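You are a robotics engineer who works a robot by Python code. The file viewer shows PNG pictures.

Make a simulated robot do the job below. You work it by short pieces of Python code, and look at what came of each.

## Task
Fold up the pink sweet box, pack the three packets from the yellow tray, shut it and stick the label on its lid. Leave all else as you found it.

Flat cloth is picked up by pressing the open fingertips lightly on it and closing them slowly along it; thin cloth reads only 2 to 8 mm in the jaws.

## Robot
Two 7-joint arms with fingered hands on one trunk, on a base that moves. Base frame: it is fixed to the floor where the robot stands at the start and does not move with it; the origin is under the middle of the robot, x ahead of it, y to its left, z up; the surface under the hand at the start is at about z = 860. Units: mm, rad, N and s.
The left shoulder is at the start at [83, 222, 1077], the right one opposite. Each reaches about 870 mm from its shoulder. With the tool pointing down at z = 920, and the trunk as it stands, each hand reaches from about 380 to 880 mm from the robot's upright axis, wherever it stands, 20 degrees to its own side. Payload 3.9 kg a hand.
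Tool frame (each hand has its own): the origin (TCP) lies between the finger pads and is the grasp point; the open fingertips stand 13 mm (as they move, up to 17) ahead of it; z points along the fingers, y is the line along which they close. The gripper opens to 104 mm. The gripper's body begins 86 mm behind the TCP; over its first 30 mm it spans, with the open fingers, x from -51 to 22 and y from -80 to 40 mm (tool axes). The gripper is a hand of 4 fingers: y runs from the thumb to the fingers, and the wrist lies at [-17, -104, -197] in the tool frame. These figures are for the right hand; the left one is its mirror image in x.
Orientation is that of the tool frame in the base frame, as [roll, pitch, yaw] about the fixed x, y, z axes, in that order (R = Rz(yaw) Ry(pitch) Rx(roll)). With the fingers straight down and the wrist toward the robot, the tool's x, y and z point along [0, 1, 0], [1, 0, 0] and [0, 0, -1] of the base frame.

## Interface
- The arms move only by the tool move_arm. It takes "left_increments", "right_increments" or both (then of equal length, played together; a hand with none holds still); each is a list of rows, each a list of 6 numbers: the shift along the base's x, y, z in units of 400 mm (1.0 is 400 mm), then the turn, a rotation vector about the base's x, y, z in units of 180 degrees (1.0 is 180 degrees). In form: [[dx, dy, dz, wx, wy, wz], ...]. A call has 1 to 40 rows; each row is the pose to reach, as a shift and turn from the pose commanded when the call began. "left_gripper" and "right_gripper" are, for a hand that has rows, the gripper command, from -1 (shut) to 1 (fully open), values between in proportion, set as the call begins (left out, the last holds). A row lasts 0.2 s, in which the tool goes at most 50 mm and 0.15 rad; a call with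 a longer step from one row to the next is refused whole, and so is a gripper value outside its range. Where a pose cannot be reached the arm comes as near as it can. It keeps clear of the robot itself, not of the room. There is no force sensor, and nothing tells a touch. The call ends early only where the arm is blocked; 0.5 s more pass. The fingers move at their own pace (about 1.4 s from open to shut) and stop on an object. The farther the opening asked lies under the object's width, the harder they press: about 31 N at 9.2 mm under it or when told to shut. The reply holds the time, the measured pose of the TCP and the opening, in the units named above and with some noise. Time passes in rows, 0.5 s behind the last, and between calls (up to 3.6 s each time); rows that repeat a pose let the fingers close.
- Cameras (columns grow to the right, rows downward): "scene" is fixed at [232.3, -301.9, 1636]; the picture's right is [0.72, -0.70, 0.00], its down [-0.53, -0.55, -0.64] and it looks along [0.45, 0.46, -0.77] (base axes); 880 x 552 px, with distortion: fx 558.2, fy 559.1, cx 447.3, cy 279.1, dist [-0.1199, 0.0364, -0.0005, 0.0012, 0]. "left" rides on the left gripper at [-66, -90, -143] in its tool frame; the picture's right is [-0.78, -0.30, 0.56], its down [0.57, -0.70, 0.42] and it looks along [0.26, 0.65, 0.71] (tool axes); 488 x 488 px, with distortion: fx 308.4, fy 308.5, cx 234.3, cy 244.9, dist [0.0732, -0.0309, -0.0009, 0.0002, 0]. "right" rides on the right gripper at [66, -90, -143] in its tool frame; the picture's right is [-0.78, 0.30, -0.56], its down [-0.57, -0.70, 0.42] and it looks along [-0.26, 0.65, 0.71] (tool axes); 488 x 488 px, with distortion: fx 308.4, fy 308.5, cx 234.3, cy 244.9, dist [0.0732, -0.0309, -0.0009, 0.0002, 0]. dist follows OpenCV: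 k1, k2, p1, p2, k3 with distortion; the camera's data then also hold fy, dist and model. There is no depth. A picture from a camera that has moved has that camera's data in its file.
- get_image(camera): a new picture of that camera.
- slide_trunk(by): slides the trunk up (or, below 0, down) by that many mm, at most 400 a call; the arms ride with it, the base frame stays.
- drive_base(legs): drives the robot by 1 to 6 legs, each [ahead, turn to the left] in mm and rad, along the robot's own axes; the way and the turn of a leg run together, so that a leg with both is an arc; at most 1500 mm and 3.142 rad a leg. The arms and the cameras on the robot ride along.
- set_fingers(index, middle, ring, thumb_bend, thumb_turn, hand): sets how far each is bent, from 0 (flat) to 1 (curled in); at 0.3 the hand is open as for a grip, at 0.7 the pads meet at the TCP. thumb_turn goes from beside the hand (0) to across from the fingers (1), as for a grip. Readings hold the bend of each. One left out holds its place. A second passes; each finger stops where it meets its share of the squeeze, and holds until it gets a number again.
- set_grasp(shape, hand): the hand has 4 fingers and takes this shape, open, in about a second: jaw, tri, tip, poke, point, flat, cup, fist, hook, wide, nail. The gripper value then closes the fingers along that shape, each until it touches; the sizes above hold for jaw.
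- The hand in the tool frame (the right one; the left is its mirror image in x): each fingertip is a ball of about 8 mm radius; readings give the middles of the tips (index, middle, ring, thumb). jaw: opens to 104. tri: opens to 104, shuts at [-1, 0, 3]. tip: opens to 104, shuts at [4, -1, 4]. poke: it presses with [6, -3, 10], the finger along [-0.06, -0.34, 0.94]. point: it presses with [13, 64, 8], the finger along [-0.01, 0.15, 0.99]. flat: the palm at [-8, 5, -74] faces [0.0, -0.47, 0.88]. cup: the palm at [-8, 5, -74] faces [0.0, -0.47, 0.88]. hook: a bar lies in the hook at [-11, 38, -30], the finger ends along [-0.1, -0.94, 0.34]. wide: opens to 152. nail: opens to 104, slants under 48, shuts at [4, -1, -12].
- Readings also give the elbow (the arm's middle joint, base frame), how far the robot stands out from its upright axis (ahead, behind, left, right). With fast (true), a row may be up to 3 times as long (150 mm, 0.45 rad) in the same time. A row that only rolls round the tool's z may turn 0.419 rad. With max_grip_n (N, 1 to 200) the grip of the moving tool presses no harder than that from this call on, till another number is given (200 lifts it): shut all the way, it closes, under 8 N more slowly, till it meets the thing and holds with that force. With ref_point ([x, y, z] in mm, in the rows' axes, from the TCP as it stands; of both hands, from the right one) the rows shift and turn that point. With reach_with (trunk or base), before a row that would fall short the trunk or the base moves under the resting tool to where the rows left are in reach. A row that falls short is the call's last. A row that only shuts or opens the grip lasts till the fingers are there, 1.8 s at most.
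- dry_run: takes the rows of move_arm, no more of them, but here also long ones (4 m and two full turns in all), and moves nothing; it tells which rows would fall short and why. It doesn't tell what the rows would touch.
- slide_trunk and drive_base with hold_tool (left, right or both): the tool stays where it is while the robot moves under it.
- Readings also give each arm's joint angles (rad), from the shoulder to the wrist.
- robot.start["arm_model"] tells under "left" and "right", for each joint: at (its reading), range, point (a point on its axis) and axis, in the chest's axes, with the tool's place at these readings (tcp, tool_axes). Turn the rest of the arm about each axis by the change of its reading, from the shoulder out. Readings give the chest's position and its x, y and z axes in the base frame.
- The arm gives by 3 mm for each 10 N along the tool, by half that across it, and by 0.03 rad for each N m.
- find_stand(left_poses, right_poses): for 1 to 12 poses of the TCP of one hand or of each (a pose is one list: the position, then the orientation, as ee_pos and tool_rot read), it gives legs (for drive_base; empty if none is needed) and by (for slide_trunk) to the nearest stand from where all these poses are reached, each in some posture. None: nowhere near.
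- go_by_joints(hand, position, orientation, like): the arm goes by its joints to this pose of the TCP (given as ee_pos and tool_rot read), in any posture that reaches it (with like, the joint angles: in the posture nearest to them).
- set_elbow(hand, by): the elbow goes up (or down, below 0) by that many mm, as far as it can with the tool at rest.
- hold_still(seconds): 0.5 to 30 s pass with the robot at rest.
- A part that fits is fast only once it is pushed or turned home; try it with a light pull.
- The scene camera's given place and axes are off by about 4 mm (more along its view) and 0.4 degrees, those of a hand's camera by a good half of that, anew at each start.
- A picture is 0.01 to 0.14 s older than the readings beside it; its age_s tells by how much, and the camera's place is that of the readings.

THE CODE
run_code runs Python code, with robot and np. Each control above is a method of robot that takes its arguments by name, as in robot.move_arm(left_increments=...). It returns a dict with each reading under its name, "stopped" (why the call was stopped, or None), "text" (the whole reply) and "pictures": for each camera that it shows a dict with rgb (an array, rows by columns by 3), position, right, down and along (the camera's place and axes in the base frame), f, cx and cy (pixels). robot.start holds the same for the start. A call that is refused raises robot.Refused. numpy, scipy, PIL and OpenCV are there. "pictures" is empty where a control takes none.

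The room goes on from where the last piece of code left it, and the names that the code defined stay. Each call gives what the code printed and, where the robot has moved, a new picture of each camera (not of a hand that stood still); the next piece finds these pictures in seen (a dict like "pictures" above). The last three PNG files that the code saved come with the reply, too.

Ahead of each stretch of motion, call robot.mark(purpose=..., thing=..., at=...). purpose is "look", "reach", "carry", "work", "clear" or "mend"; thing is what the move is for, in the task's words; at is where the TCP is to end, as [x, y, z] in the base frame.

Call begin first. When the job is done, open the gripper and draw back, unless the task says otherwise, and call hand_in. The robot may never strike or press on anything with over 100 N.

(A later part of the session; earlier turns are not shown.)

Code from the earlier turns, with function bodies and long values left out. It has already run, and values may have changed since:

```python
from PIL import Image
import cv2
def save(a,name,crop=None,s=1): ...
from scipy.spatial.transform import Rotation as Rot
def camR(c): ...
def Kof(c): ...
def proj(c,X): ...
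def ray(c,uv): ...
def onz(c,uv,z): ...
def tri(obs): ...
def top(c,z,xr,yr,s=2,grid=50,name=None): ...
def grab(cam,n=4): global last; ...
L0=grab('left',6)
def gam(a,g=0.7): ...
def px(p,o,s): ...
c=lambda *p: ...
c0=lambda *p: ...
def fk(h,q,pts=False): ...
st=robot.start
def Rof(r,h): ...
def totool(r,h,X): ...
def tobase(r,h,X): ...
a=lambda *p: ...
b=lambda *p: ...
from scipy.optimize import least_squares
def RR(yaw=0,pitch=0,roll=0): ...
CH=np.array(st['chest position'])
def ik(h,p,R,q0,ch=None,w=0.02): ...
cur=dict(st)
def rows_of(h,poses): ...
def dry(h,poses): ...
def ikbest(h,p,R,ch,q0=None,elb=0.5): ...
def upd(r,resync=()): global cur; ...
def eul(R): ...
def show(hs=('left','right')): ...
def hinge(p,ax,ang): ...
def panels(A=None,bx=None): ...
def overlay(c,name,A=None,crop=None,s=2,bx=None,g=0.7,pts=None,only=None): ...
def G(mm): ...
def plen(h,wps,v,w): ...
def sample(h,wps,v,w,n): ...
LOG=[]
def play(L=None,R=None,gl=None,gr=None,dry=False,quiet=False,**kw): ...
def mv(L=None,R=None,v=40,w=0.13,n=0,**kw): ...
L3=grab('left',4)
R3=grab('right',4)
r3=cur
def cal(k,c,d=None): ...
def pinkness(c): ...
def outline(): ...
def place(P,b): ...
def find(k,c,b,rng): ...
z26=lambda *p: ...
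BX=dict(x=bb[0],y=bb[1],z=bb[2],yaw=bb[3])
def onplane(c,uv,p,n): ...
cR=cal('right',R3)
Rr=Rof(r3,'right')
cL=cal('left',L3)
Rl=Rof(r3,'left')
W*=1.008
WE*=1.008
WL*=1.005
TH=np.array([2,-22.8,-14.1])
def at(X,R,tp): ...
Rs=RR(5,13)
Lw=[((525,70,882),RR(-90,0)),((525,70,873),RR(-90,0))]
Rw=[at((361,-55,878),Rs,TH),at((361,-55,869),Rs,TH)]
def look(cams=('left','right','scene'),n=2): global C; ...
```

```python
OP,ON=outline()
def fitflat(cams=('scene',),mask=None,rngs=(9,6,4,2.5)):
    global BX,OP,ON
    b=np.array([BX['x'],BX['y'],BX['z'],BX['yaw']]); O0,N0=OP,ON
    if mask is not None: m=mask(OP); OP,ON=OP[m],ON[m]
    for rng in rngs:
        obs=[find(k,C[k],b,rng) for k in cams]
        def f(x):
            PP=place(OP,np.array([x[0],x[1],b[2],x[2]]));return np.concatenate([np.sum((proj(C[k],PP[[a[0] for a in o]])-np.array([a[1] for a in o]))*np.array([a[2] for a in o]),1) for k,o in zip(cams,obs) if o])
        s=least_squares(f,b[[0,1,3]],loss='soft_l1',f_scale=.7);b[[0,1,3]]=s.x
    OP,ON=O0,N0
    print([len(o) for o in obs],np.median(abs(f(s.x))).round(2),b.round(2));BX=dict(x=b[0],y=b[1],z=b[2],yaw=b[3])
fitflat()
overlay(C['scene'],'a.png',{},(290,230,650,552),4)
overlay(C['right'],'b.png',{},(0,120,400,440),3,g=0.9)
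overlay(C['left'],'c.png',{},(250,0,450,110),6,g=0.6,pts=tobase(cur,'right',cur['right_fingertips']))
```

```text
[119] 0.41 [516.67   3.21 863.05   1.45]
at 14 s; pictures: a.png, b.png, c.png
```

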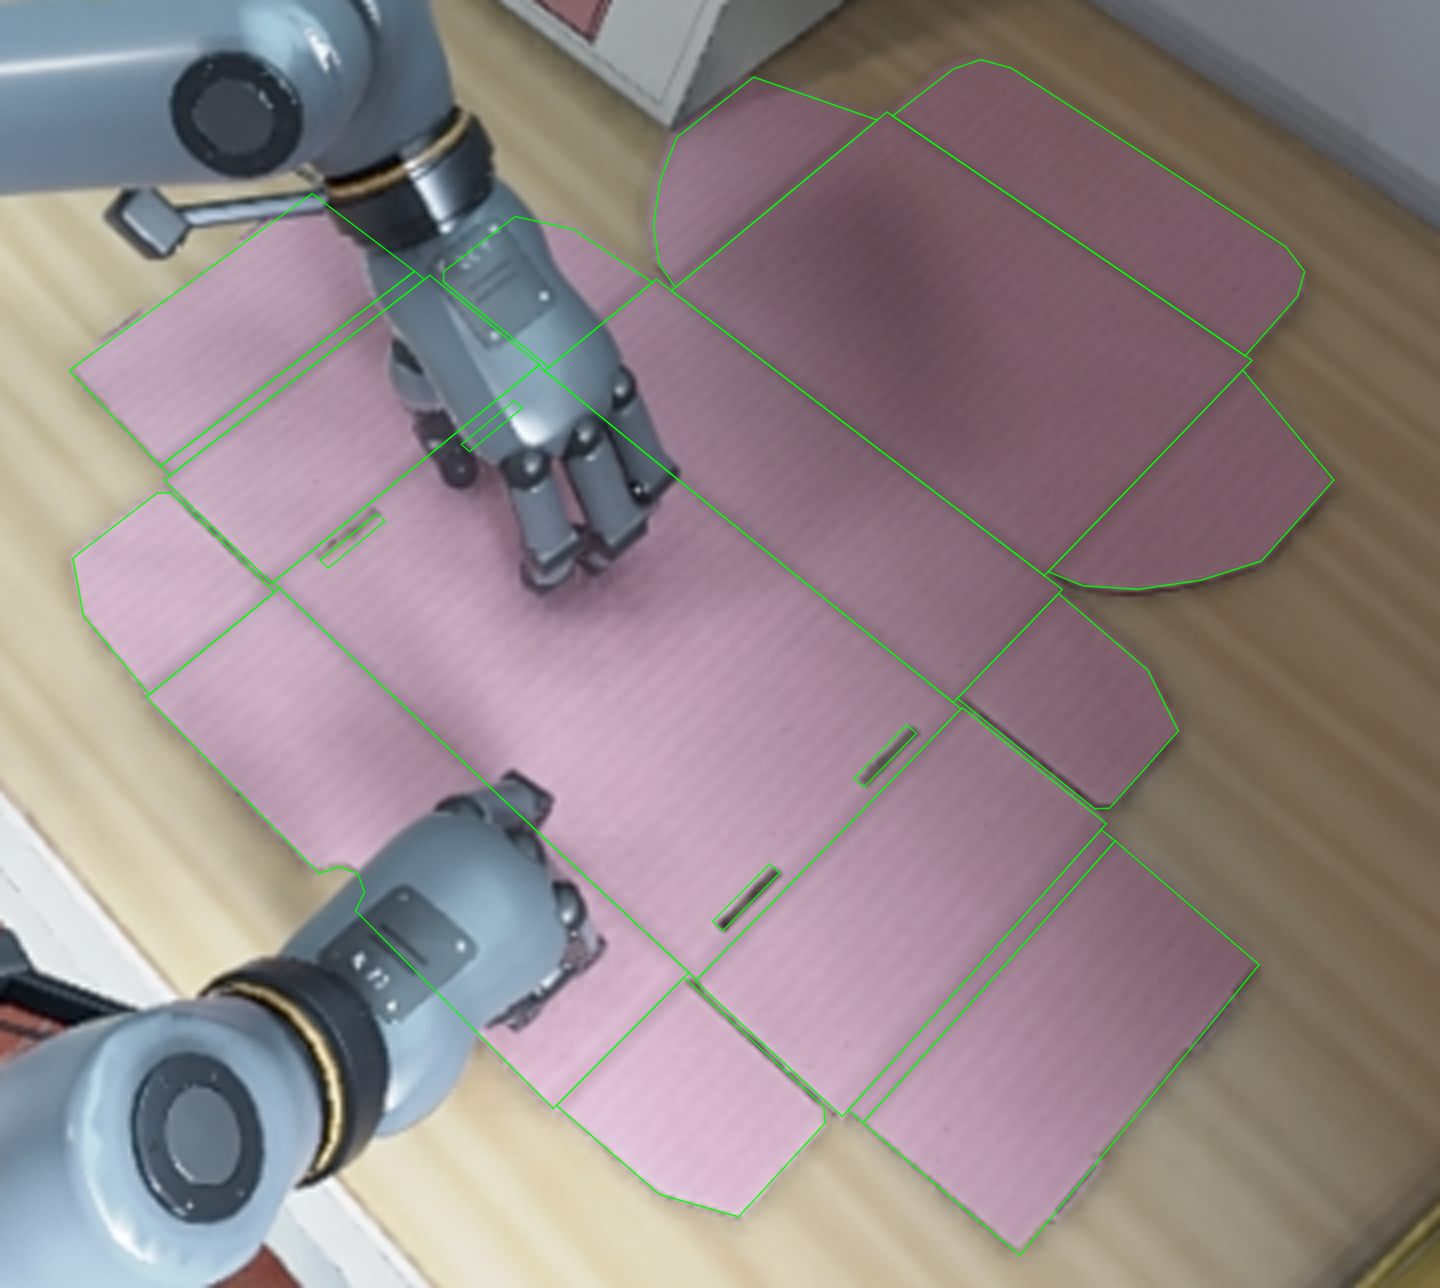

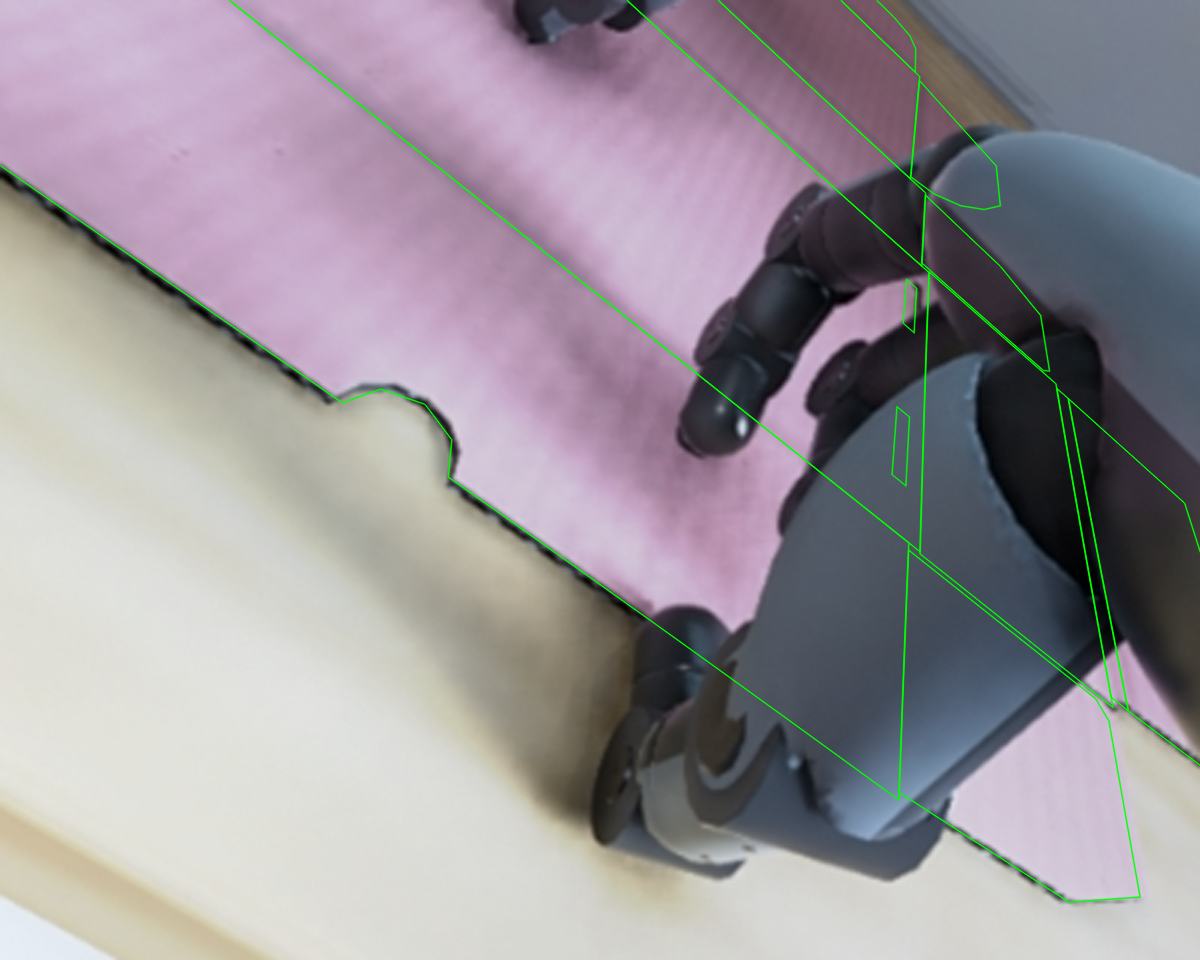

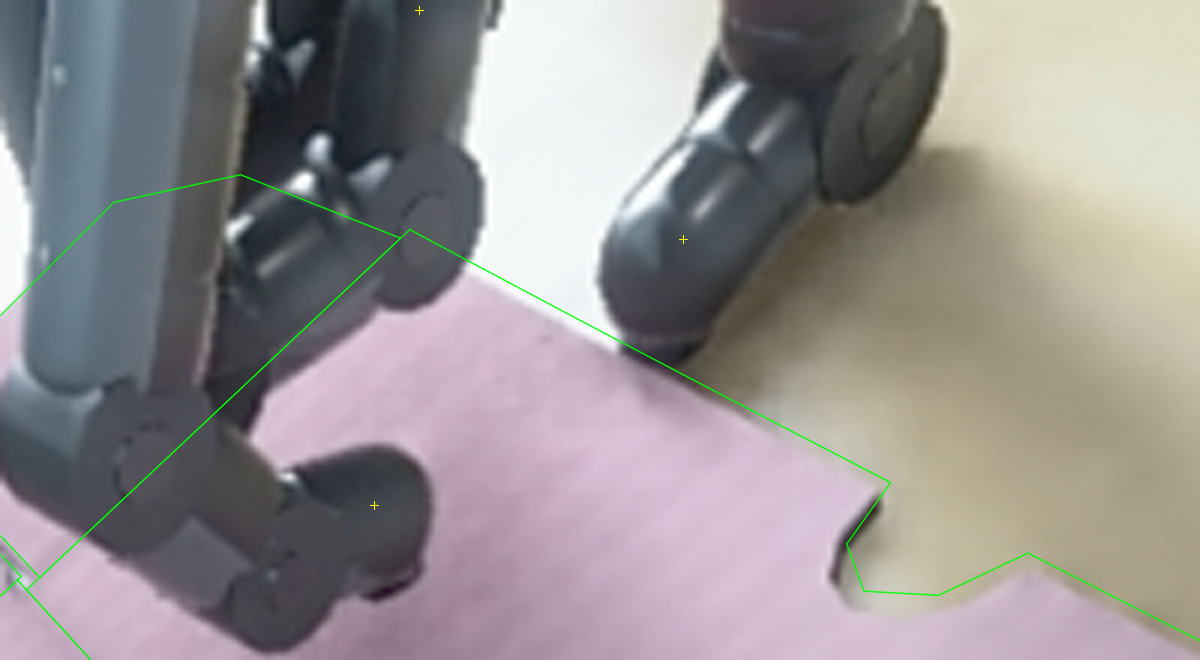

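```python
play(None,[at((x,-55,z),Rs,TH) for x,z in ((374.5,871.5),(375,874),(375.5,877),(376,880))])
look()
overlay(C['left'],'a.png',{},(250,0,450,110),6,g=0.6)
overlay(C['right'],'b.png',{},(0,120,400,440),3,g=0.9)
```

```text
t 15.1 stopped None chest [-1.5, -1.3, 1221.1]
right [400.9, -56.1, 871.5] err [-0.6 -1.3  0.1] [-0.002 -0.001  0.003] gap 30.1 nail q [-0.15, 0.5, -0.96, 2.28, -0.55, -1.25, 0.97]
    tips [[9.1, 21.1, -12.0], [-10.6, -3.5, -45.9], [-29.4, -6.8, -53.8], [0.6, -22.8, -13.2]] bend [0.71, 0.93, 0.95, 0.5, 1.0]
    base [[417.9, -45.4, 887.9], [388.1, -67.8, 915.4], [384.9, -87.0, 922.4], [375.8, -57.8, 879.2]]
at 15 s; pictures: scene, right, a.png, b.png
```

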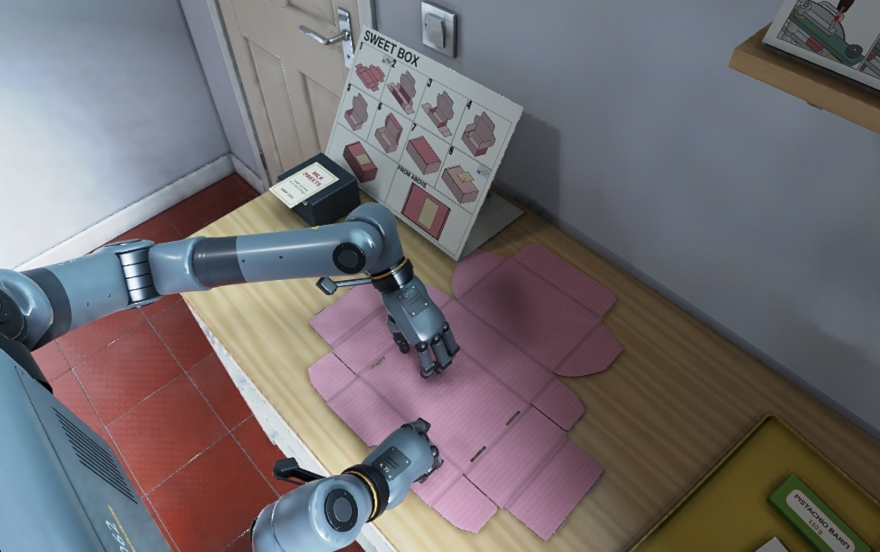

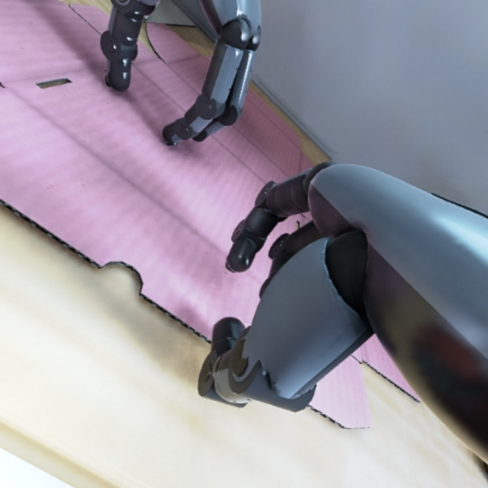

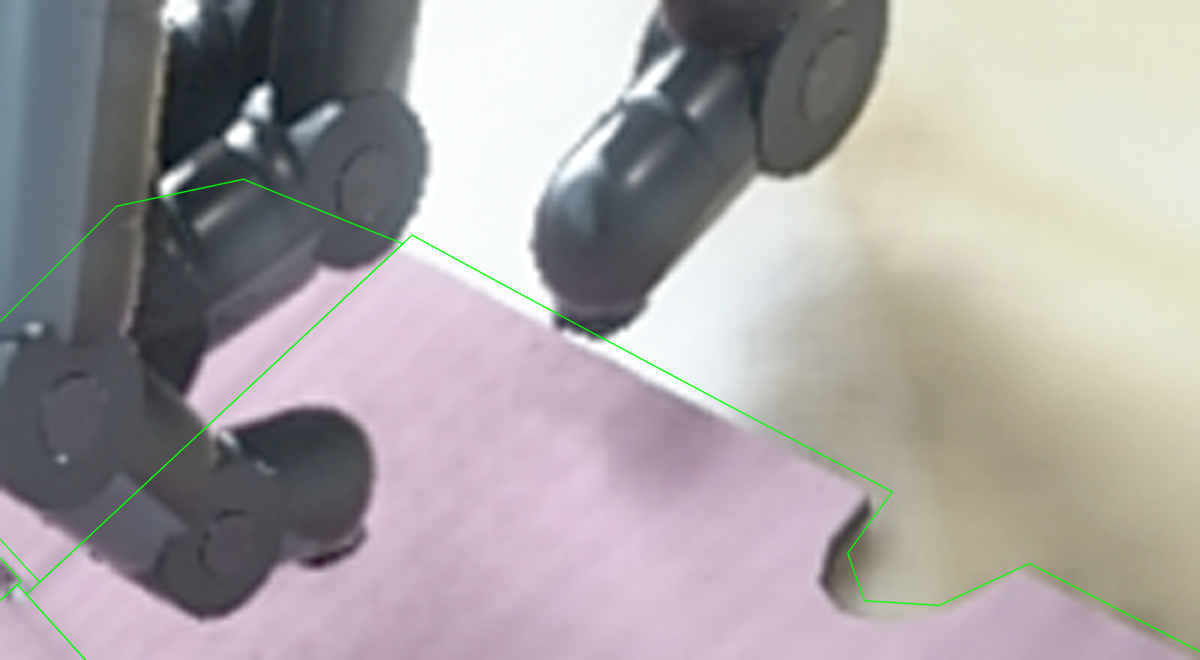

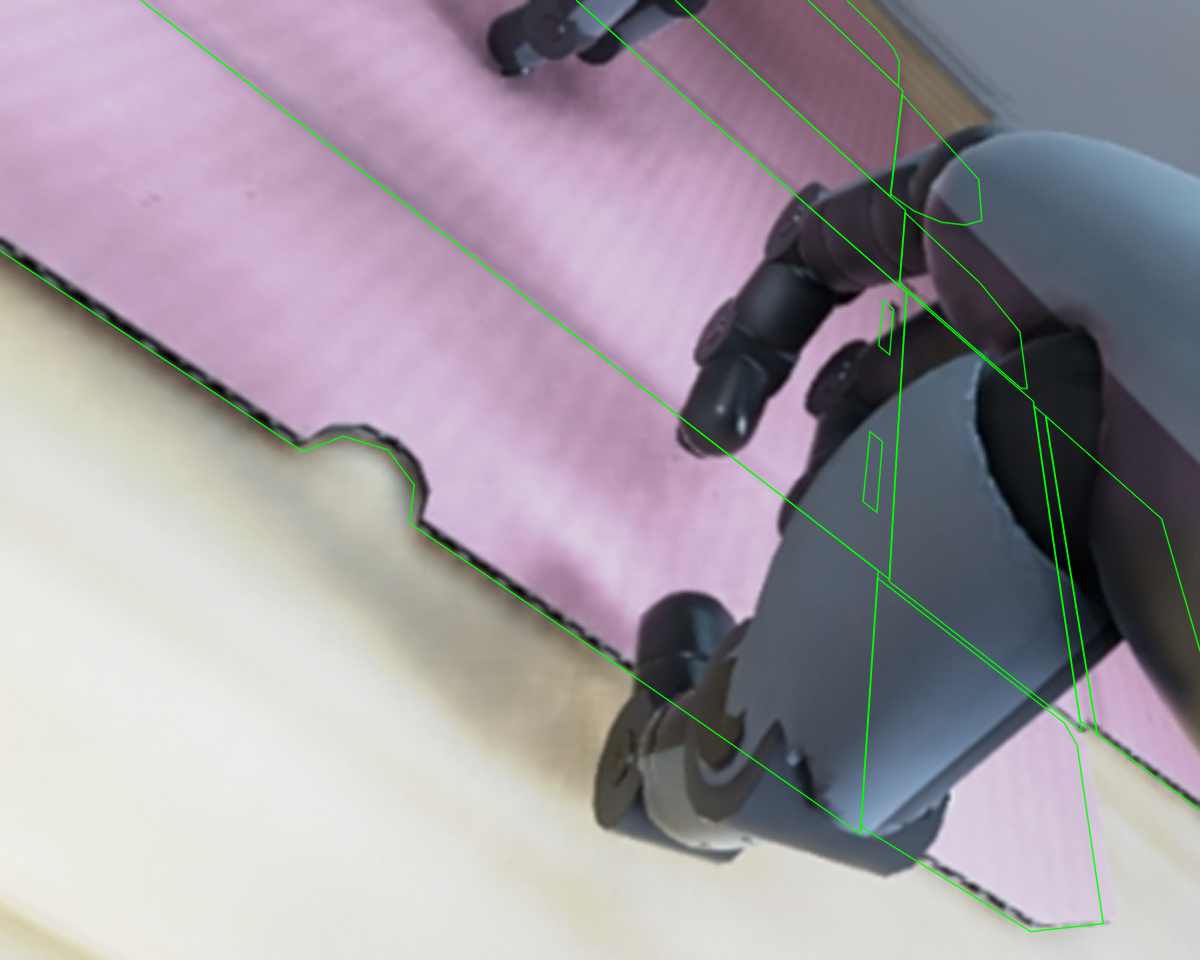

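```python
look(n=6)
def tile(ims,name):
    h=max(i.shape[0] for i in ims); Image.fromarray(np.hstack([np.pad(i,((0,h-i.shape[0]),(0,6),(0,0))) for i in ims])).save(name)
tile([overlay(C['left'],None,None,(330,20,380,65),12,g=0.5),overlay(C['left'],None,None,(275,60,325,105),12,g=0.5)],'a.png')
tile([overlay(L0,None,None,(260,410,310,460),12,g=0.5),overlay(C['right'],None,None,(150,105,200,155),12,g=0.5)],'b.png')
tile([overlay(C['right'],None,None,(215,235,265,285),12,g=0.5),overlay(C['right'],None,None,(95,50,145,100),12,g=0.5)],'c.png')
```

```text
at 15 s; pictures: a.png, b.png, c.png
```

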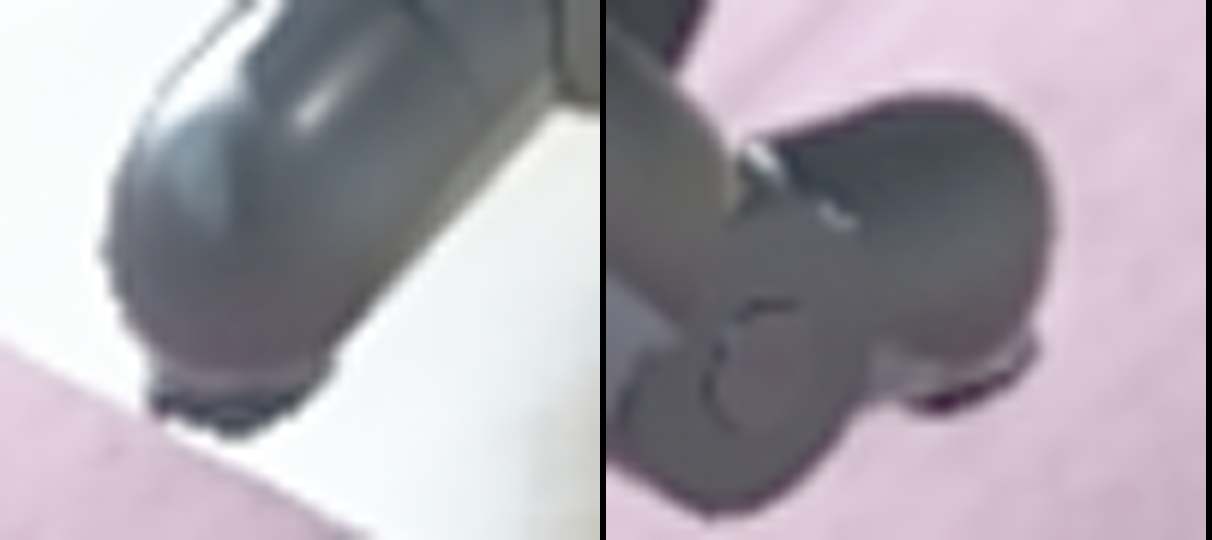

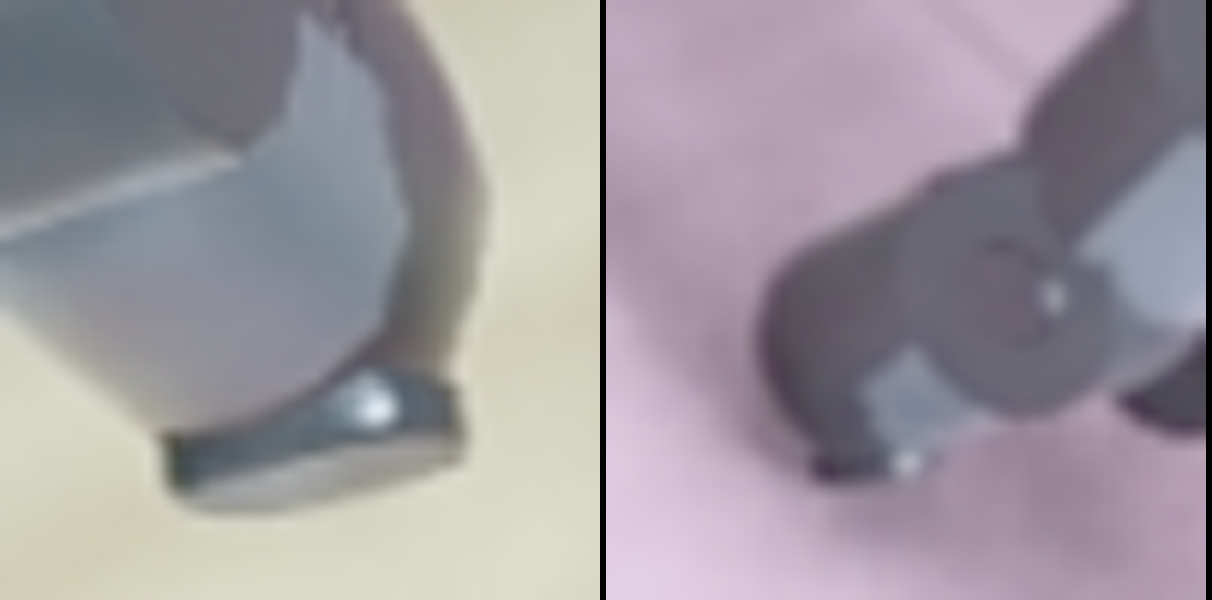

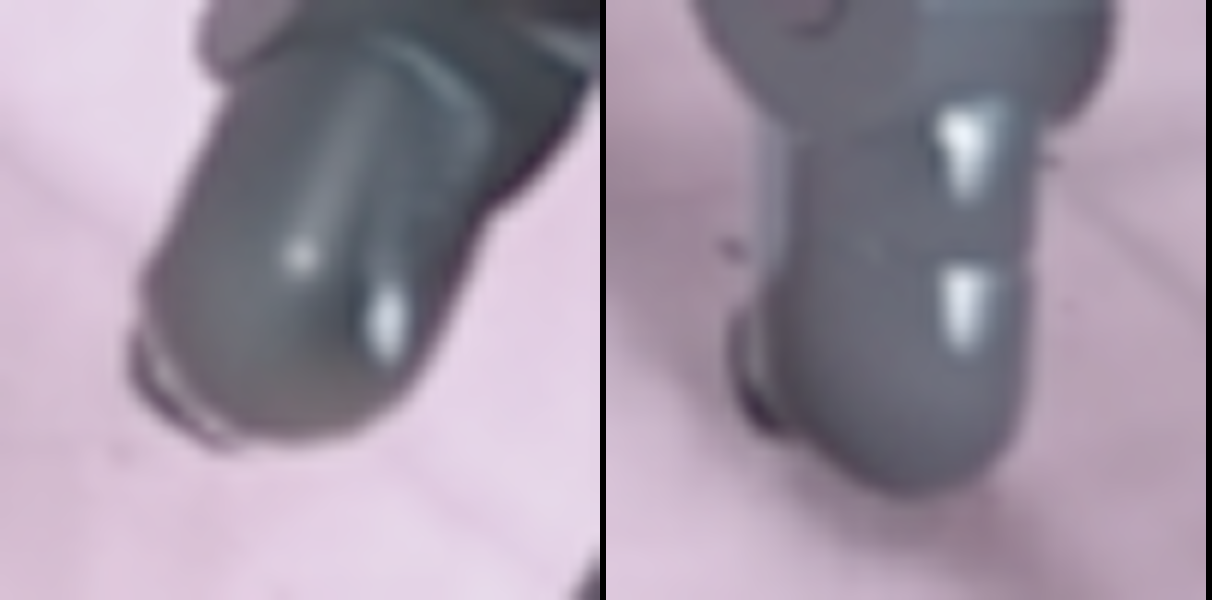

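```python
from scipy.spatial import ConvexHull
rN=cur
X,e=tri([(C['left'],px((835,80),(250,0),6)),(C['right'],px((620,765),(0,120),3))]);print('IP',totool(rN,'right',X).round(1),e)
def frame(r,h,i,joint):
    c=np.array(r[h+'_fingertips'][i]);a=np.r_[0,(c-joint)[1:]];a/=np.linalg.norm(a);l=np.array([1.,0,0]);d=np.cross(l,a)*(1 if i==3 else -1)
    return tobase(r,h,c),Rof(r,h)@np.array([a,d,l]).T
rl=LOG[-2]
NV=[(C['left'],frame(rN,'right',3,np.array([0,-47.5,-26])),(330,20),0,[(105,250),(115,185),(110,290),(135,330)],[(146,385),(145,410),(175,425),(235,438),(285,420),(325,385),(340,355)]),
    (cal('left',L0),frame(st,'left',3,np.array([0,-55.2,-19.5])),(260,410),0,[(490,200),(475,280),(450,350),(440,60)],[(160,440),(168,480),(200,508),(250,515),(350,497),(460,465),(467,440),(458,380)]),
    (C['right'],frame(rl,'left',3,np.array([0,-38.7,-17.4])),(95,50),606,[(1030,350),(1000,450),(910,497),(830,465)],[(750,305),(730,330),(728,370),(745,415),(780,437)])]
uu,vv=np.meshgrid(np.linspace(-np.pi,np.pi,40),np.linspace(-np.pi/2,np.pi/2,11));sg=lambda x,e:np.sign(x)*abs(x)**e
UN=np.c_[(sg(np.cos(vv),.6)*sg(np.cos(uu),.7)).ravel(),sg(np.sin(vv),.6).ravel(),(sg(np.cos(vv),.6)*sg(np.sin(uu),.7)).ravel()]
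def nailpts(x):
    a0,d0,t,sa,sd,sl=x[:6];Q=UN*[sa,sd,sl];t=np.radians(t);return np.c_[a0+Q[:,0]*np.cos(t)+Q[:,1]*np.sin(t),d0-Q[:,0]*np.sin(t)+Q[:,1]*np.cos(t),Q[:,2]]
SP=np.random.RandomState(0).randn(1500,3);SP/=np.linalg.norm(SP,axis=1)[:,None]
def sd(U,pts):
    eq=ConvexHull(U).equations;return (pts@eq[:,:2].T+eq[:,2]).max(1)
def f(x):
    res=[]
    for j,(c,(p,F),o,xo,bp,npn) in enumerate(NV):
        F=F@Rot.from_euler('y',x[13+j],degrees=True).as_matrix();off=x[7+2*j:9+2*j];g=lambda P:np.array([px((a-xo,b),o,12) for a,b in P])-off
        res+=[sd(proj(c,p+SP*x[6]),g(bp)),sd(proj(c,p+nailpts(x)@F.T),g(npn)),off*.05,[x[13+j]*.03]]
    res.append([(x[6]-8.3)*1.0])
    return np.concatenate(res)
for t0 in (0,20,40):
    s=least_squares(f,np.r_[3,8,t0,5,1,6,8.3,np.zeros(9)],diff_step=1e-3,x_scale=np.r_[1,1,5,1,.3,1,.3,np.ones(6),5,5,5]);print(s.x.round(1).tolist(),round(s.cost,2))
```

```text
IP [  7.  -46.5 -16. ] [0.7, 0.7]
[4.9, 6.1, 30.9, 4.6, -1.6, 5.5, 8.0, 1.0, 0.8, -3.6, -1.0, 1.8, -1.6, 2.6, -30.1, 34.2] 3.3
[4.9, 6.1, 31.0, 4.5, -1.7, 5.5, 8.0, 1.0, 0.8, -3.6, -1.0, 1.8, -1.6, 2.6, -30.2, 35.1] 3.3
[4.2, 6.5, 25.5, 5.9, 1.7, 5.4, 8.0, 1.0, -0.0, -3.7, -1.1, 1.6, -1.4, -3.3, -31.2, -18.4] 3.23
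at 15 s; pictures: none, as the robot has not moved
```

```python
c=C['left'];tp=tobase(rN,'right',rN['right_fingertips'])[3];Rr=Rof(rN,'right')
z6=lambda p:(proj(c,p)[0]-[250,0]+.5)*6
print('tip',z6(tp))
for sl in (50,60,70,80,90):
  for lat in (0,-10):
    a=Rr@np.array([np.sin(np.radians(lat)),np.sin(np.radians(sl)),np.cos(np.radians(sl))])
    d=z6(tp-20*a)-z6(tp); print(sl,lat,d.round(),np.degrees(np.arctan2(-d[1],d[0])).round(1),'screw',(z6(tp-23*a+Rr[:,0]*9.5)-z6(tp)).round())
overlay(c,'a.png',None,(320,0,420,70),12,g=0.6)
overlay(C['right'],'b.png',None,(180,300,290,420),9,g=0.5,pts=[tp])
```

```text
tip [602.03068663 221.77948741]
50 0 [ 116. -213.] 61.3 screw [ 195. -236.]
50 -10 [ 138. -209.] 56.6 screw [ 222. -231.]
60 0 [ 134. -193.] 55.2 screw [ 216. -212.]
60 -10 [ 155. -189.] 50.5 screw [ 243. -207.]
70 0 [ 147. -168.] 48.7 screw [ 231. -181.]
70 -10 [ 169. -163.] 44.0 screw [ 257. -176.]
80 0 [ 156. -138.] 41.5 screw [ 239. -146.]
80 -10 [ 177. -133.] 36.9 screw [ 266. -140.]
90 0 [ 159. -104.] 33.3 screw [ 242. -106.]
90 -10 [180. -99.] 28.9 screw [ 268. -100.]
at 15 s; pictures: a.png, b.png
```

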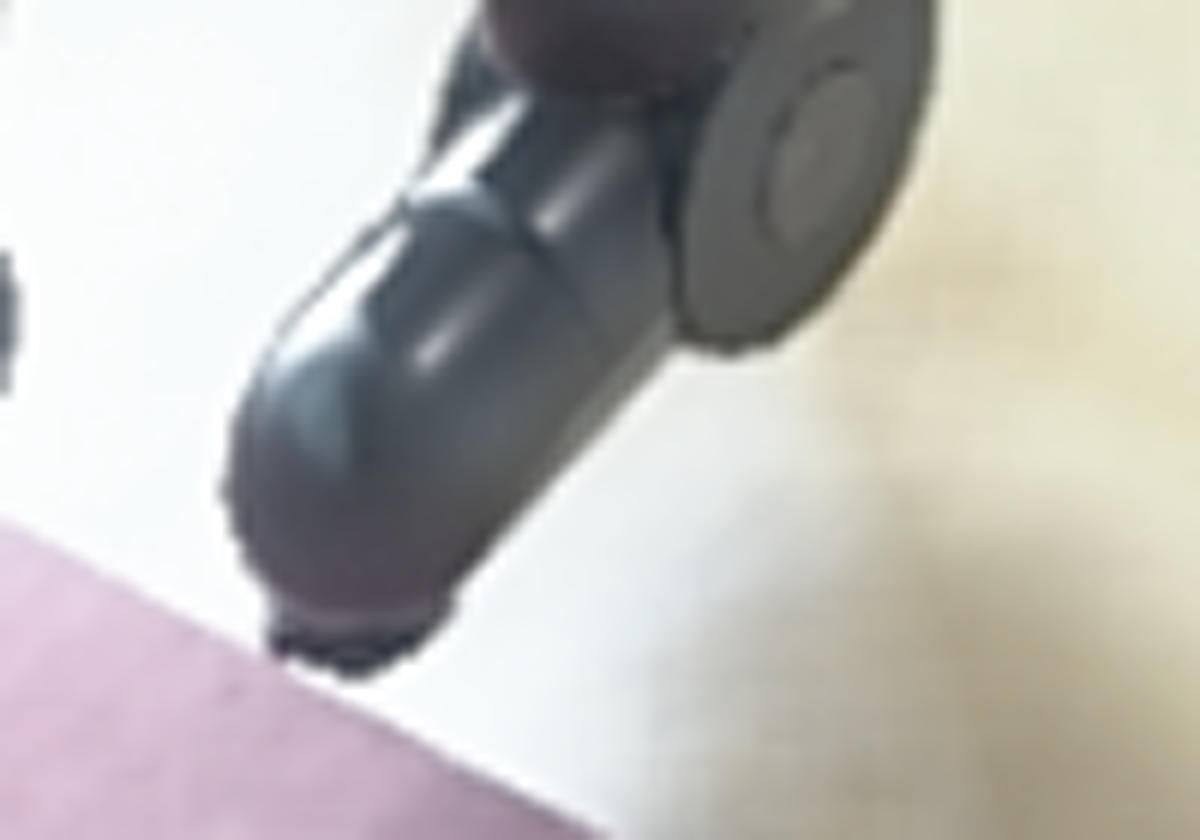

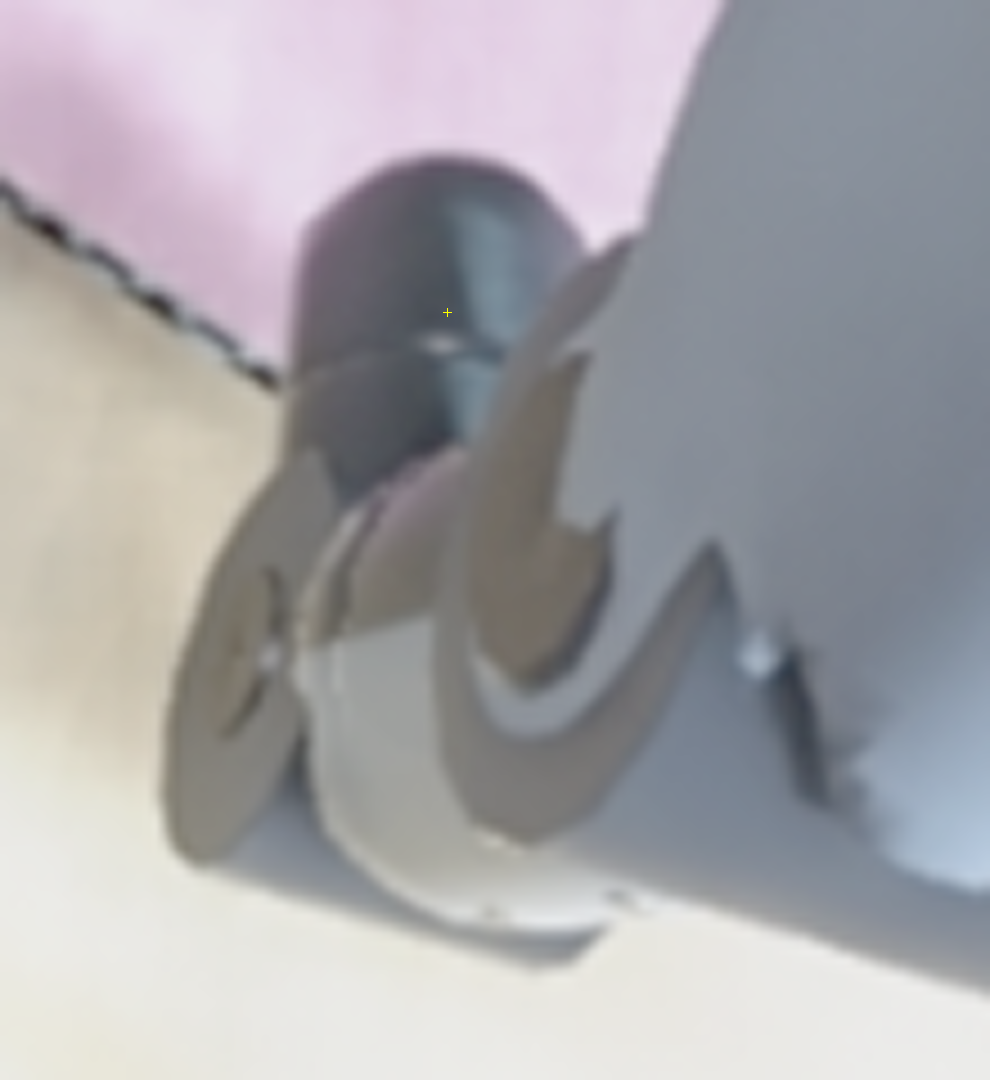

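```python
NV[0]=(NV[0][0],frame(rN,'right',3,np.array([0,-22.8-21.9,-13.2-7.1])))+NV[0][2:]
def f(x):
    res=[]
    for j,(c,(p,F),o,xo,bp,npn) in enumerate(NV):
        F=F@Rot.from_rotvec(np.radians(x[13+3*j:16+3*j])).as_matrix();off=x[7+2*j:9+2*j];g=lambda P:np.array([px((a-xo,b),o,12) for a,b in P])-off
        res+=[sd(proj(c,p+SP*x[6]),g(bp)),sd(proj(c,p+nailpts(x)@F.T),g(npn)),off*.05,x[13+3*j:16+3*j]*[.04,.04,.08]]
    res.append([(x[6]-8.3)*1.0])
    return np.concatenate(res)
for t0 in (-10,10,30):
    s=least_squares(f,np.r_[3,8,t0,5,1,6,8.3,np.ones(6)*.1,np.ones(9)],diff_step=1e-2,x_scale=np.r_[1,1,5,1,.3,1,.3,np.ones(6),5*np.ones(9)]);print(s.x.round(1).tolist(),round(s.cost,2))
x=s.x;Q=nailpts(x)
for sl in (30,40,50,60,72,85):
    t=np.radians(sl);fw=Q[:,0]*np.sin(t)-Q[:,1]*np.cos(t);dn=Q[:,0]*np.cos(t)+Q[:,1]*np.sin(t);i=np.argmax(fw)
    print(sl,'depth',dn.max().round(1),'front',fw[i].round(1),'height of front',(dn.max()-dn[i]).round(2))
ims=[]
for j,(c,(p,F),o,xo,bp,npn) in enumerate(NV):
    F=F@Rot.from_rotvec(np.radians(x[13+3*j:16+3*j])).as_matrix();im=overlay(c,None,None,(o[0],o[1],o[0]+50,o[1]+50),12,g=.5)
    for Pp in (p+SP*x[6],p+Q@F.T):
        U=(proj(c,Pp)+x[7+2*j:9+2*j]-o+.5)*12-.5;cv2.polylines(im,[U[ConvexHull(U).vertices].astype(np.int32)],True,(0,255,0),1)
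    ims.append(im)
tile(ims,'a.png')
```

```text
[4.1, 6.7, 14.8, 4.1, 2.0, 5.3, 8.4, 1.7, 0.2, -4.9, -1.0, 1.4, -2.2, -4.5, -8.3, -4.5, 10.7, -8.4, -0.6, 5.9, 3.2, 5.4] 1.23
[4.1, 6.7, 14.8, 4.1, 2.0, 5.3, 8.4, 1.7, 0.2, -4.9, -1.0, 1.4, -2.2, -4.5, -8.3, -4.5, 10.6, -8.4, -0.6, 5.9, 3.1, 5.4] 1.23
[4.1, 6.7, 14.8, 4.1, 2.0, 5.3, 8.4, 1.7, 0.2, -4.9, -1.0, 1.4, -2.2, -4.5, -8.3, -4.5, 10.6, -8.4, -0.6, 5.8, 3.1, 5.3] 1.23
30 depth 10.4 front -0.2 height of front 2.07
40 depth 10.7 front 1.3 height of front 1.8
50 depth 10.6 front 2.8 height of front 2.09
60 depth 10.3 front 4.3 height of front 2.42
72 depth 9.7 front 5.9 height of front 1.84
85 depth 9.3 front 7.5 height of front 1.96
at 15 s; pictures: a.png
```

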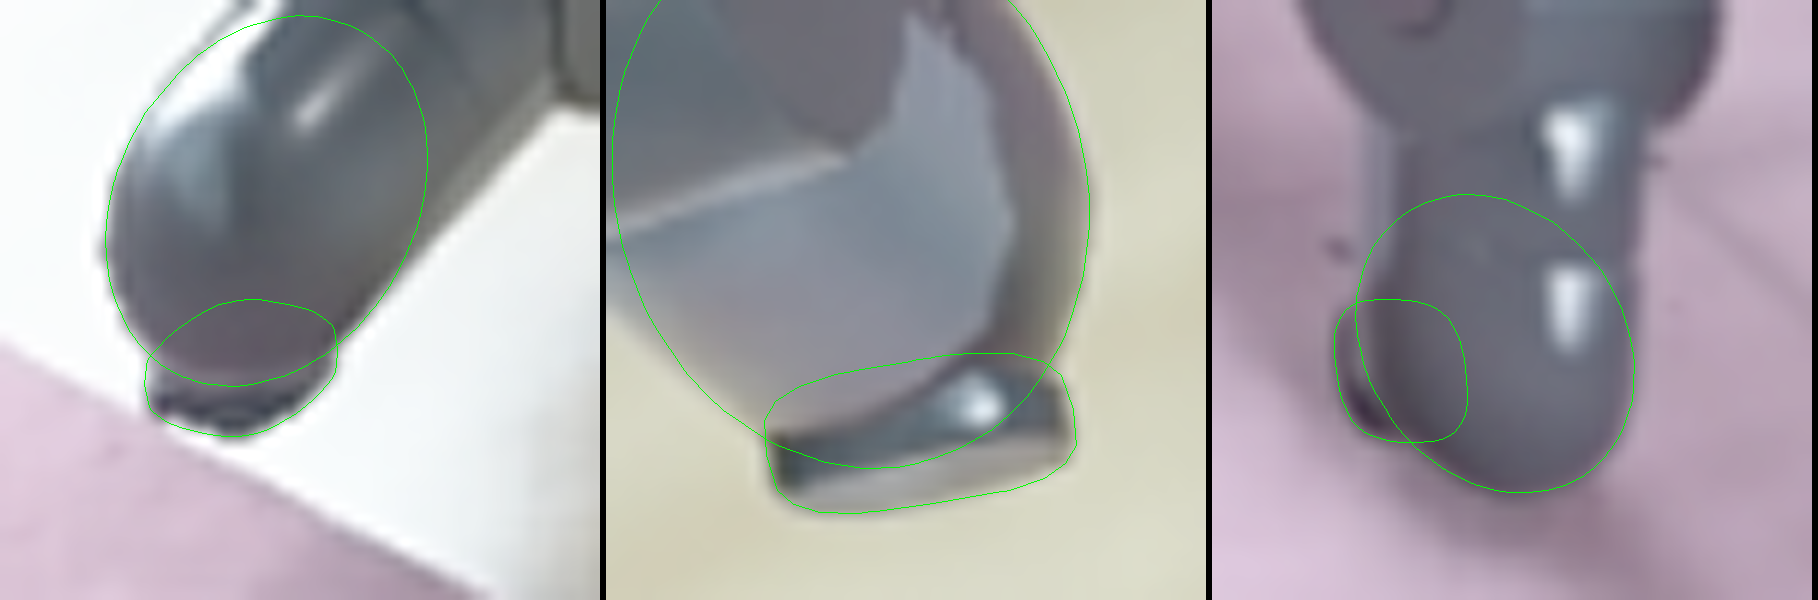

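```python
fitflat(rngs=(4,2.5))
top(C['scene'],861,(200,480),(-300,400),2.2,name='a.png',grid=20)
overlay(C['scene'],'b.png',None,(0,240,440,552),3)
FT=np.array([-11,105,-22.])
keys=[('front under',(195,-95,835),90,10),('front up',(275,-95,915),90,10),('back under',(500,-95,875),90,10),('back up',(410,-95,925),90,10),('ear f',(230,-150,900),90,5),('side',(270,-235,840),90,10),('side up',(341,-115,930),90,0),('roll',(341,-40,1000),90,-10)]
for dz,dx in ((150,0),(250,0),(150,-150)):
    print('dz',dz,dx)
    for n,p,y,pi in keys:
        pp,R=at(p,RR(y,pi),FT);ch=CH+[dx,0,dz]
        q,e1,e2,m=ikbest('right',pp,R,ch); el=fk('right',q,True)[2][3]+ch
        print('  ',n,q.round(2),round(e1),round(e2),'margin',round(m,2),el.round())
for n,p,y,pi in keys[:2]+keys[4:]:
    print(n);mv(None,[((385,-100,930),RR(20,10)),((330,-200,950),RR(80,10)),at(p,RR(y,pi),FT)],dry=True)
```

```text
[119] 0.38 [517.92   3.41 863.05   1.71]
dz 150 0
   front under [-0.69  1.51 -0.32  2.5   1.7  -0.54 -1.38] 0 0 margin 0.01 [   9. -508. 1208.]
   front up [-0.47  1.77 -0.13  2.5   2.21 -0.58 -1.39] 0 1 margin 0.01 [  73. -509. 1269.]
   back under [ 0.28  0.88 -0.4   1.77  1.66 -1.27 -1.17] 0 0 margin 0.73 [ 170. -433. 1045.]
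   back up [-0.04  1.02 -0.18  2.18  1.69 -1.25 -1.03] 0 0 margin 0.33 [  90. -467. 1066.]
   ear f [-0.23  2.16 -0.5   2.5   2.78 -0.45 -1.97] 0 0 margin 0.01 [ 106. -474. 1363.]
   side [-0.65  0.92  0.21  2.11  1.75 -1.39 -1.59] 0 0 margin 0.4 [ -59. -447. 1083.]
   side up [-0.31  1.22  0.    2.47  1.64 -1.21 -0.91] 0 0 margin 0.05 [  39. -495. 1124.]
   roll [ 0.19  0.63 -0.14  2.5   1.46 -2.   -0.4 ] 3 10 margin 0.01 [ 156. -387.  997.]
dz 250 0
   front under [-0.44  1.23 -0.66  2.19  1.58 -0.6  -1.49] 0 0 margin 0.32 [   2. -486. 1218.]
   front up [-0.51  0.97 -0.23  2.3   1.47 -1.06 -1.29] 0 0 margin 0.22 [ -29. -452. 1170.]
   back under [ 0.27  0.71 -0.46  1.5   1.56 -1.23 -1.38] 0 0 margin 0.78 [ 174. -395. 1111.]
   back up [-0.03  0.89 -0.35  1.98  1.56 -1.18 -1.22] 0 0 margin 0.54 [  89. -442. 1133.]
   ear f [-0.55  1.54 -0.37  2.34  1.81 -0.6  -1.45] 0 0 margin 0.17 [  28. -510. 1305.]
   side [-0.49  0.91 -0.08  1.83  1.7  -1.25 -1.76] 0 0 margin 0.67 [ -25. -445. 1158.]
   side up [-0.29  1.01 -0.24  2.28  1.37 -1.2  -1.06] 0 0 margin 0.23 [  28. -463. 1163.]
   roll [-0.13  0.47 -0.3   2.5   0.88 -1.85 -0.76] 0 0 margin 0.01 [  57. -345. 1059.]
dz 150 -150
   front under [-0.27  0.94 -0.25  2.19  1.53 -1.15 -1.21] 0 0 margin 0.33 [-122. -452. 1048.]
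   front up [ 0.02  1.   -0.23  2.12  1.68 -1.25 -1.05] 0 0 margin 0.39 [ -46. -463. 1061.]
   back under [ 0.83  0.58 -0.52  0.9   1.67 -1.4  -1.46] 0 0 margin 0.6 [ 161. -335. 1086.]
   back up [ 0.51  0.87 -0.44  1.6   1.73 -1.34 -1.15] 0 0 margin 0.67 [  75. -422. 1071.]
   ear f [-0.21  1.11 -0.06  2.21  1.7  -1.26 -1.13] 0 0 margin 0.31 [ -98. -482. 1092.]
   side [-0.06  1.03 -0.14  1.73  1.83 -1.36 -1.51] 0 0 margin 0.64 [ -64. -469. 1069.]
   side up [ 0.35  1.11 -0.42  1.97  1.69 -1.3  -0.96] 0 0 margin 0.54 [  25. -469. 1105.]
   roll [ 0.77  1.15 -0.67  2.12  1.66 -1.36 -0.56] 0 0 margin 0.39 [  93. -457. 1164.]
front under
right hand would fall short: row 2, 3, 4, 5, 6, 7, 8, 9, 10, 11, 12, 13, 14, 15, 16 (row 2: the arm would meet the robot's body; short by 15.0 mm and 0.052 rad; another posture of the arm reaches the last pose; with reach_with the robot looks for a place from which the rows are in reach)
front up
right hand would fall short: row 2, 3, 4, 5, 6, 7, 8, 9, 10, 11, 12, 13 (row 2: the arm would meet the robot's body; short by 15.0 mm and 0.052 rad; another posture of the arm reaches the last pose; with reach_with the robot looks for a place from which the rows are in reach)
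ear f
right hand would fall short: row 2, 3, 4, 5, 6, 7, 8, 9, 10, 11, 12, 13, 14 (row 2: the arm would meet the robot's body; short by 17.0 mm and 0.052 rad; another posture of the arm reaches the last pose; with reach_with the robot looks for a place from which the rows are in reach)
side
right hand would fall short: row 2, 3, 4, 5, 6, 7, 8, 9, 10, 11, 12, 13, 14, 15, 16 (row 2: the arm would meet the robot's body; short by 15.0 mm and 0.052 rad; another posture of the arm reaches the last pose; with reach_with the robot looks for a place from which the rows are in reach)
side up
right hand would fall short: row 2, 3, 4, 5, 6, 7, 8, 9, 10, 11, 12, 13 (row 2: joint 4 at its end (1 is at the shoulder); short by 10.0 mm and 0.035 rad; another posture of the arm reaches the last pose; with reach_with the robot looks for a place from which the rows are in reach)
roll
right hand would fall short: row 2, 3, 4, 5, 6, 7, 8, 9, 10, 11, 12, 13, 14 (row 2: joint 4 at its end (1 is at the shoulder); short by 10.0 mm and 0.035 rad; another posture of the arm reaches the last pose; with reach_with the robot looks for a place from which the rows are in reach)
at 15 s; pictures: scene, a.png, b.png
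```

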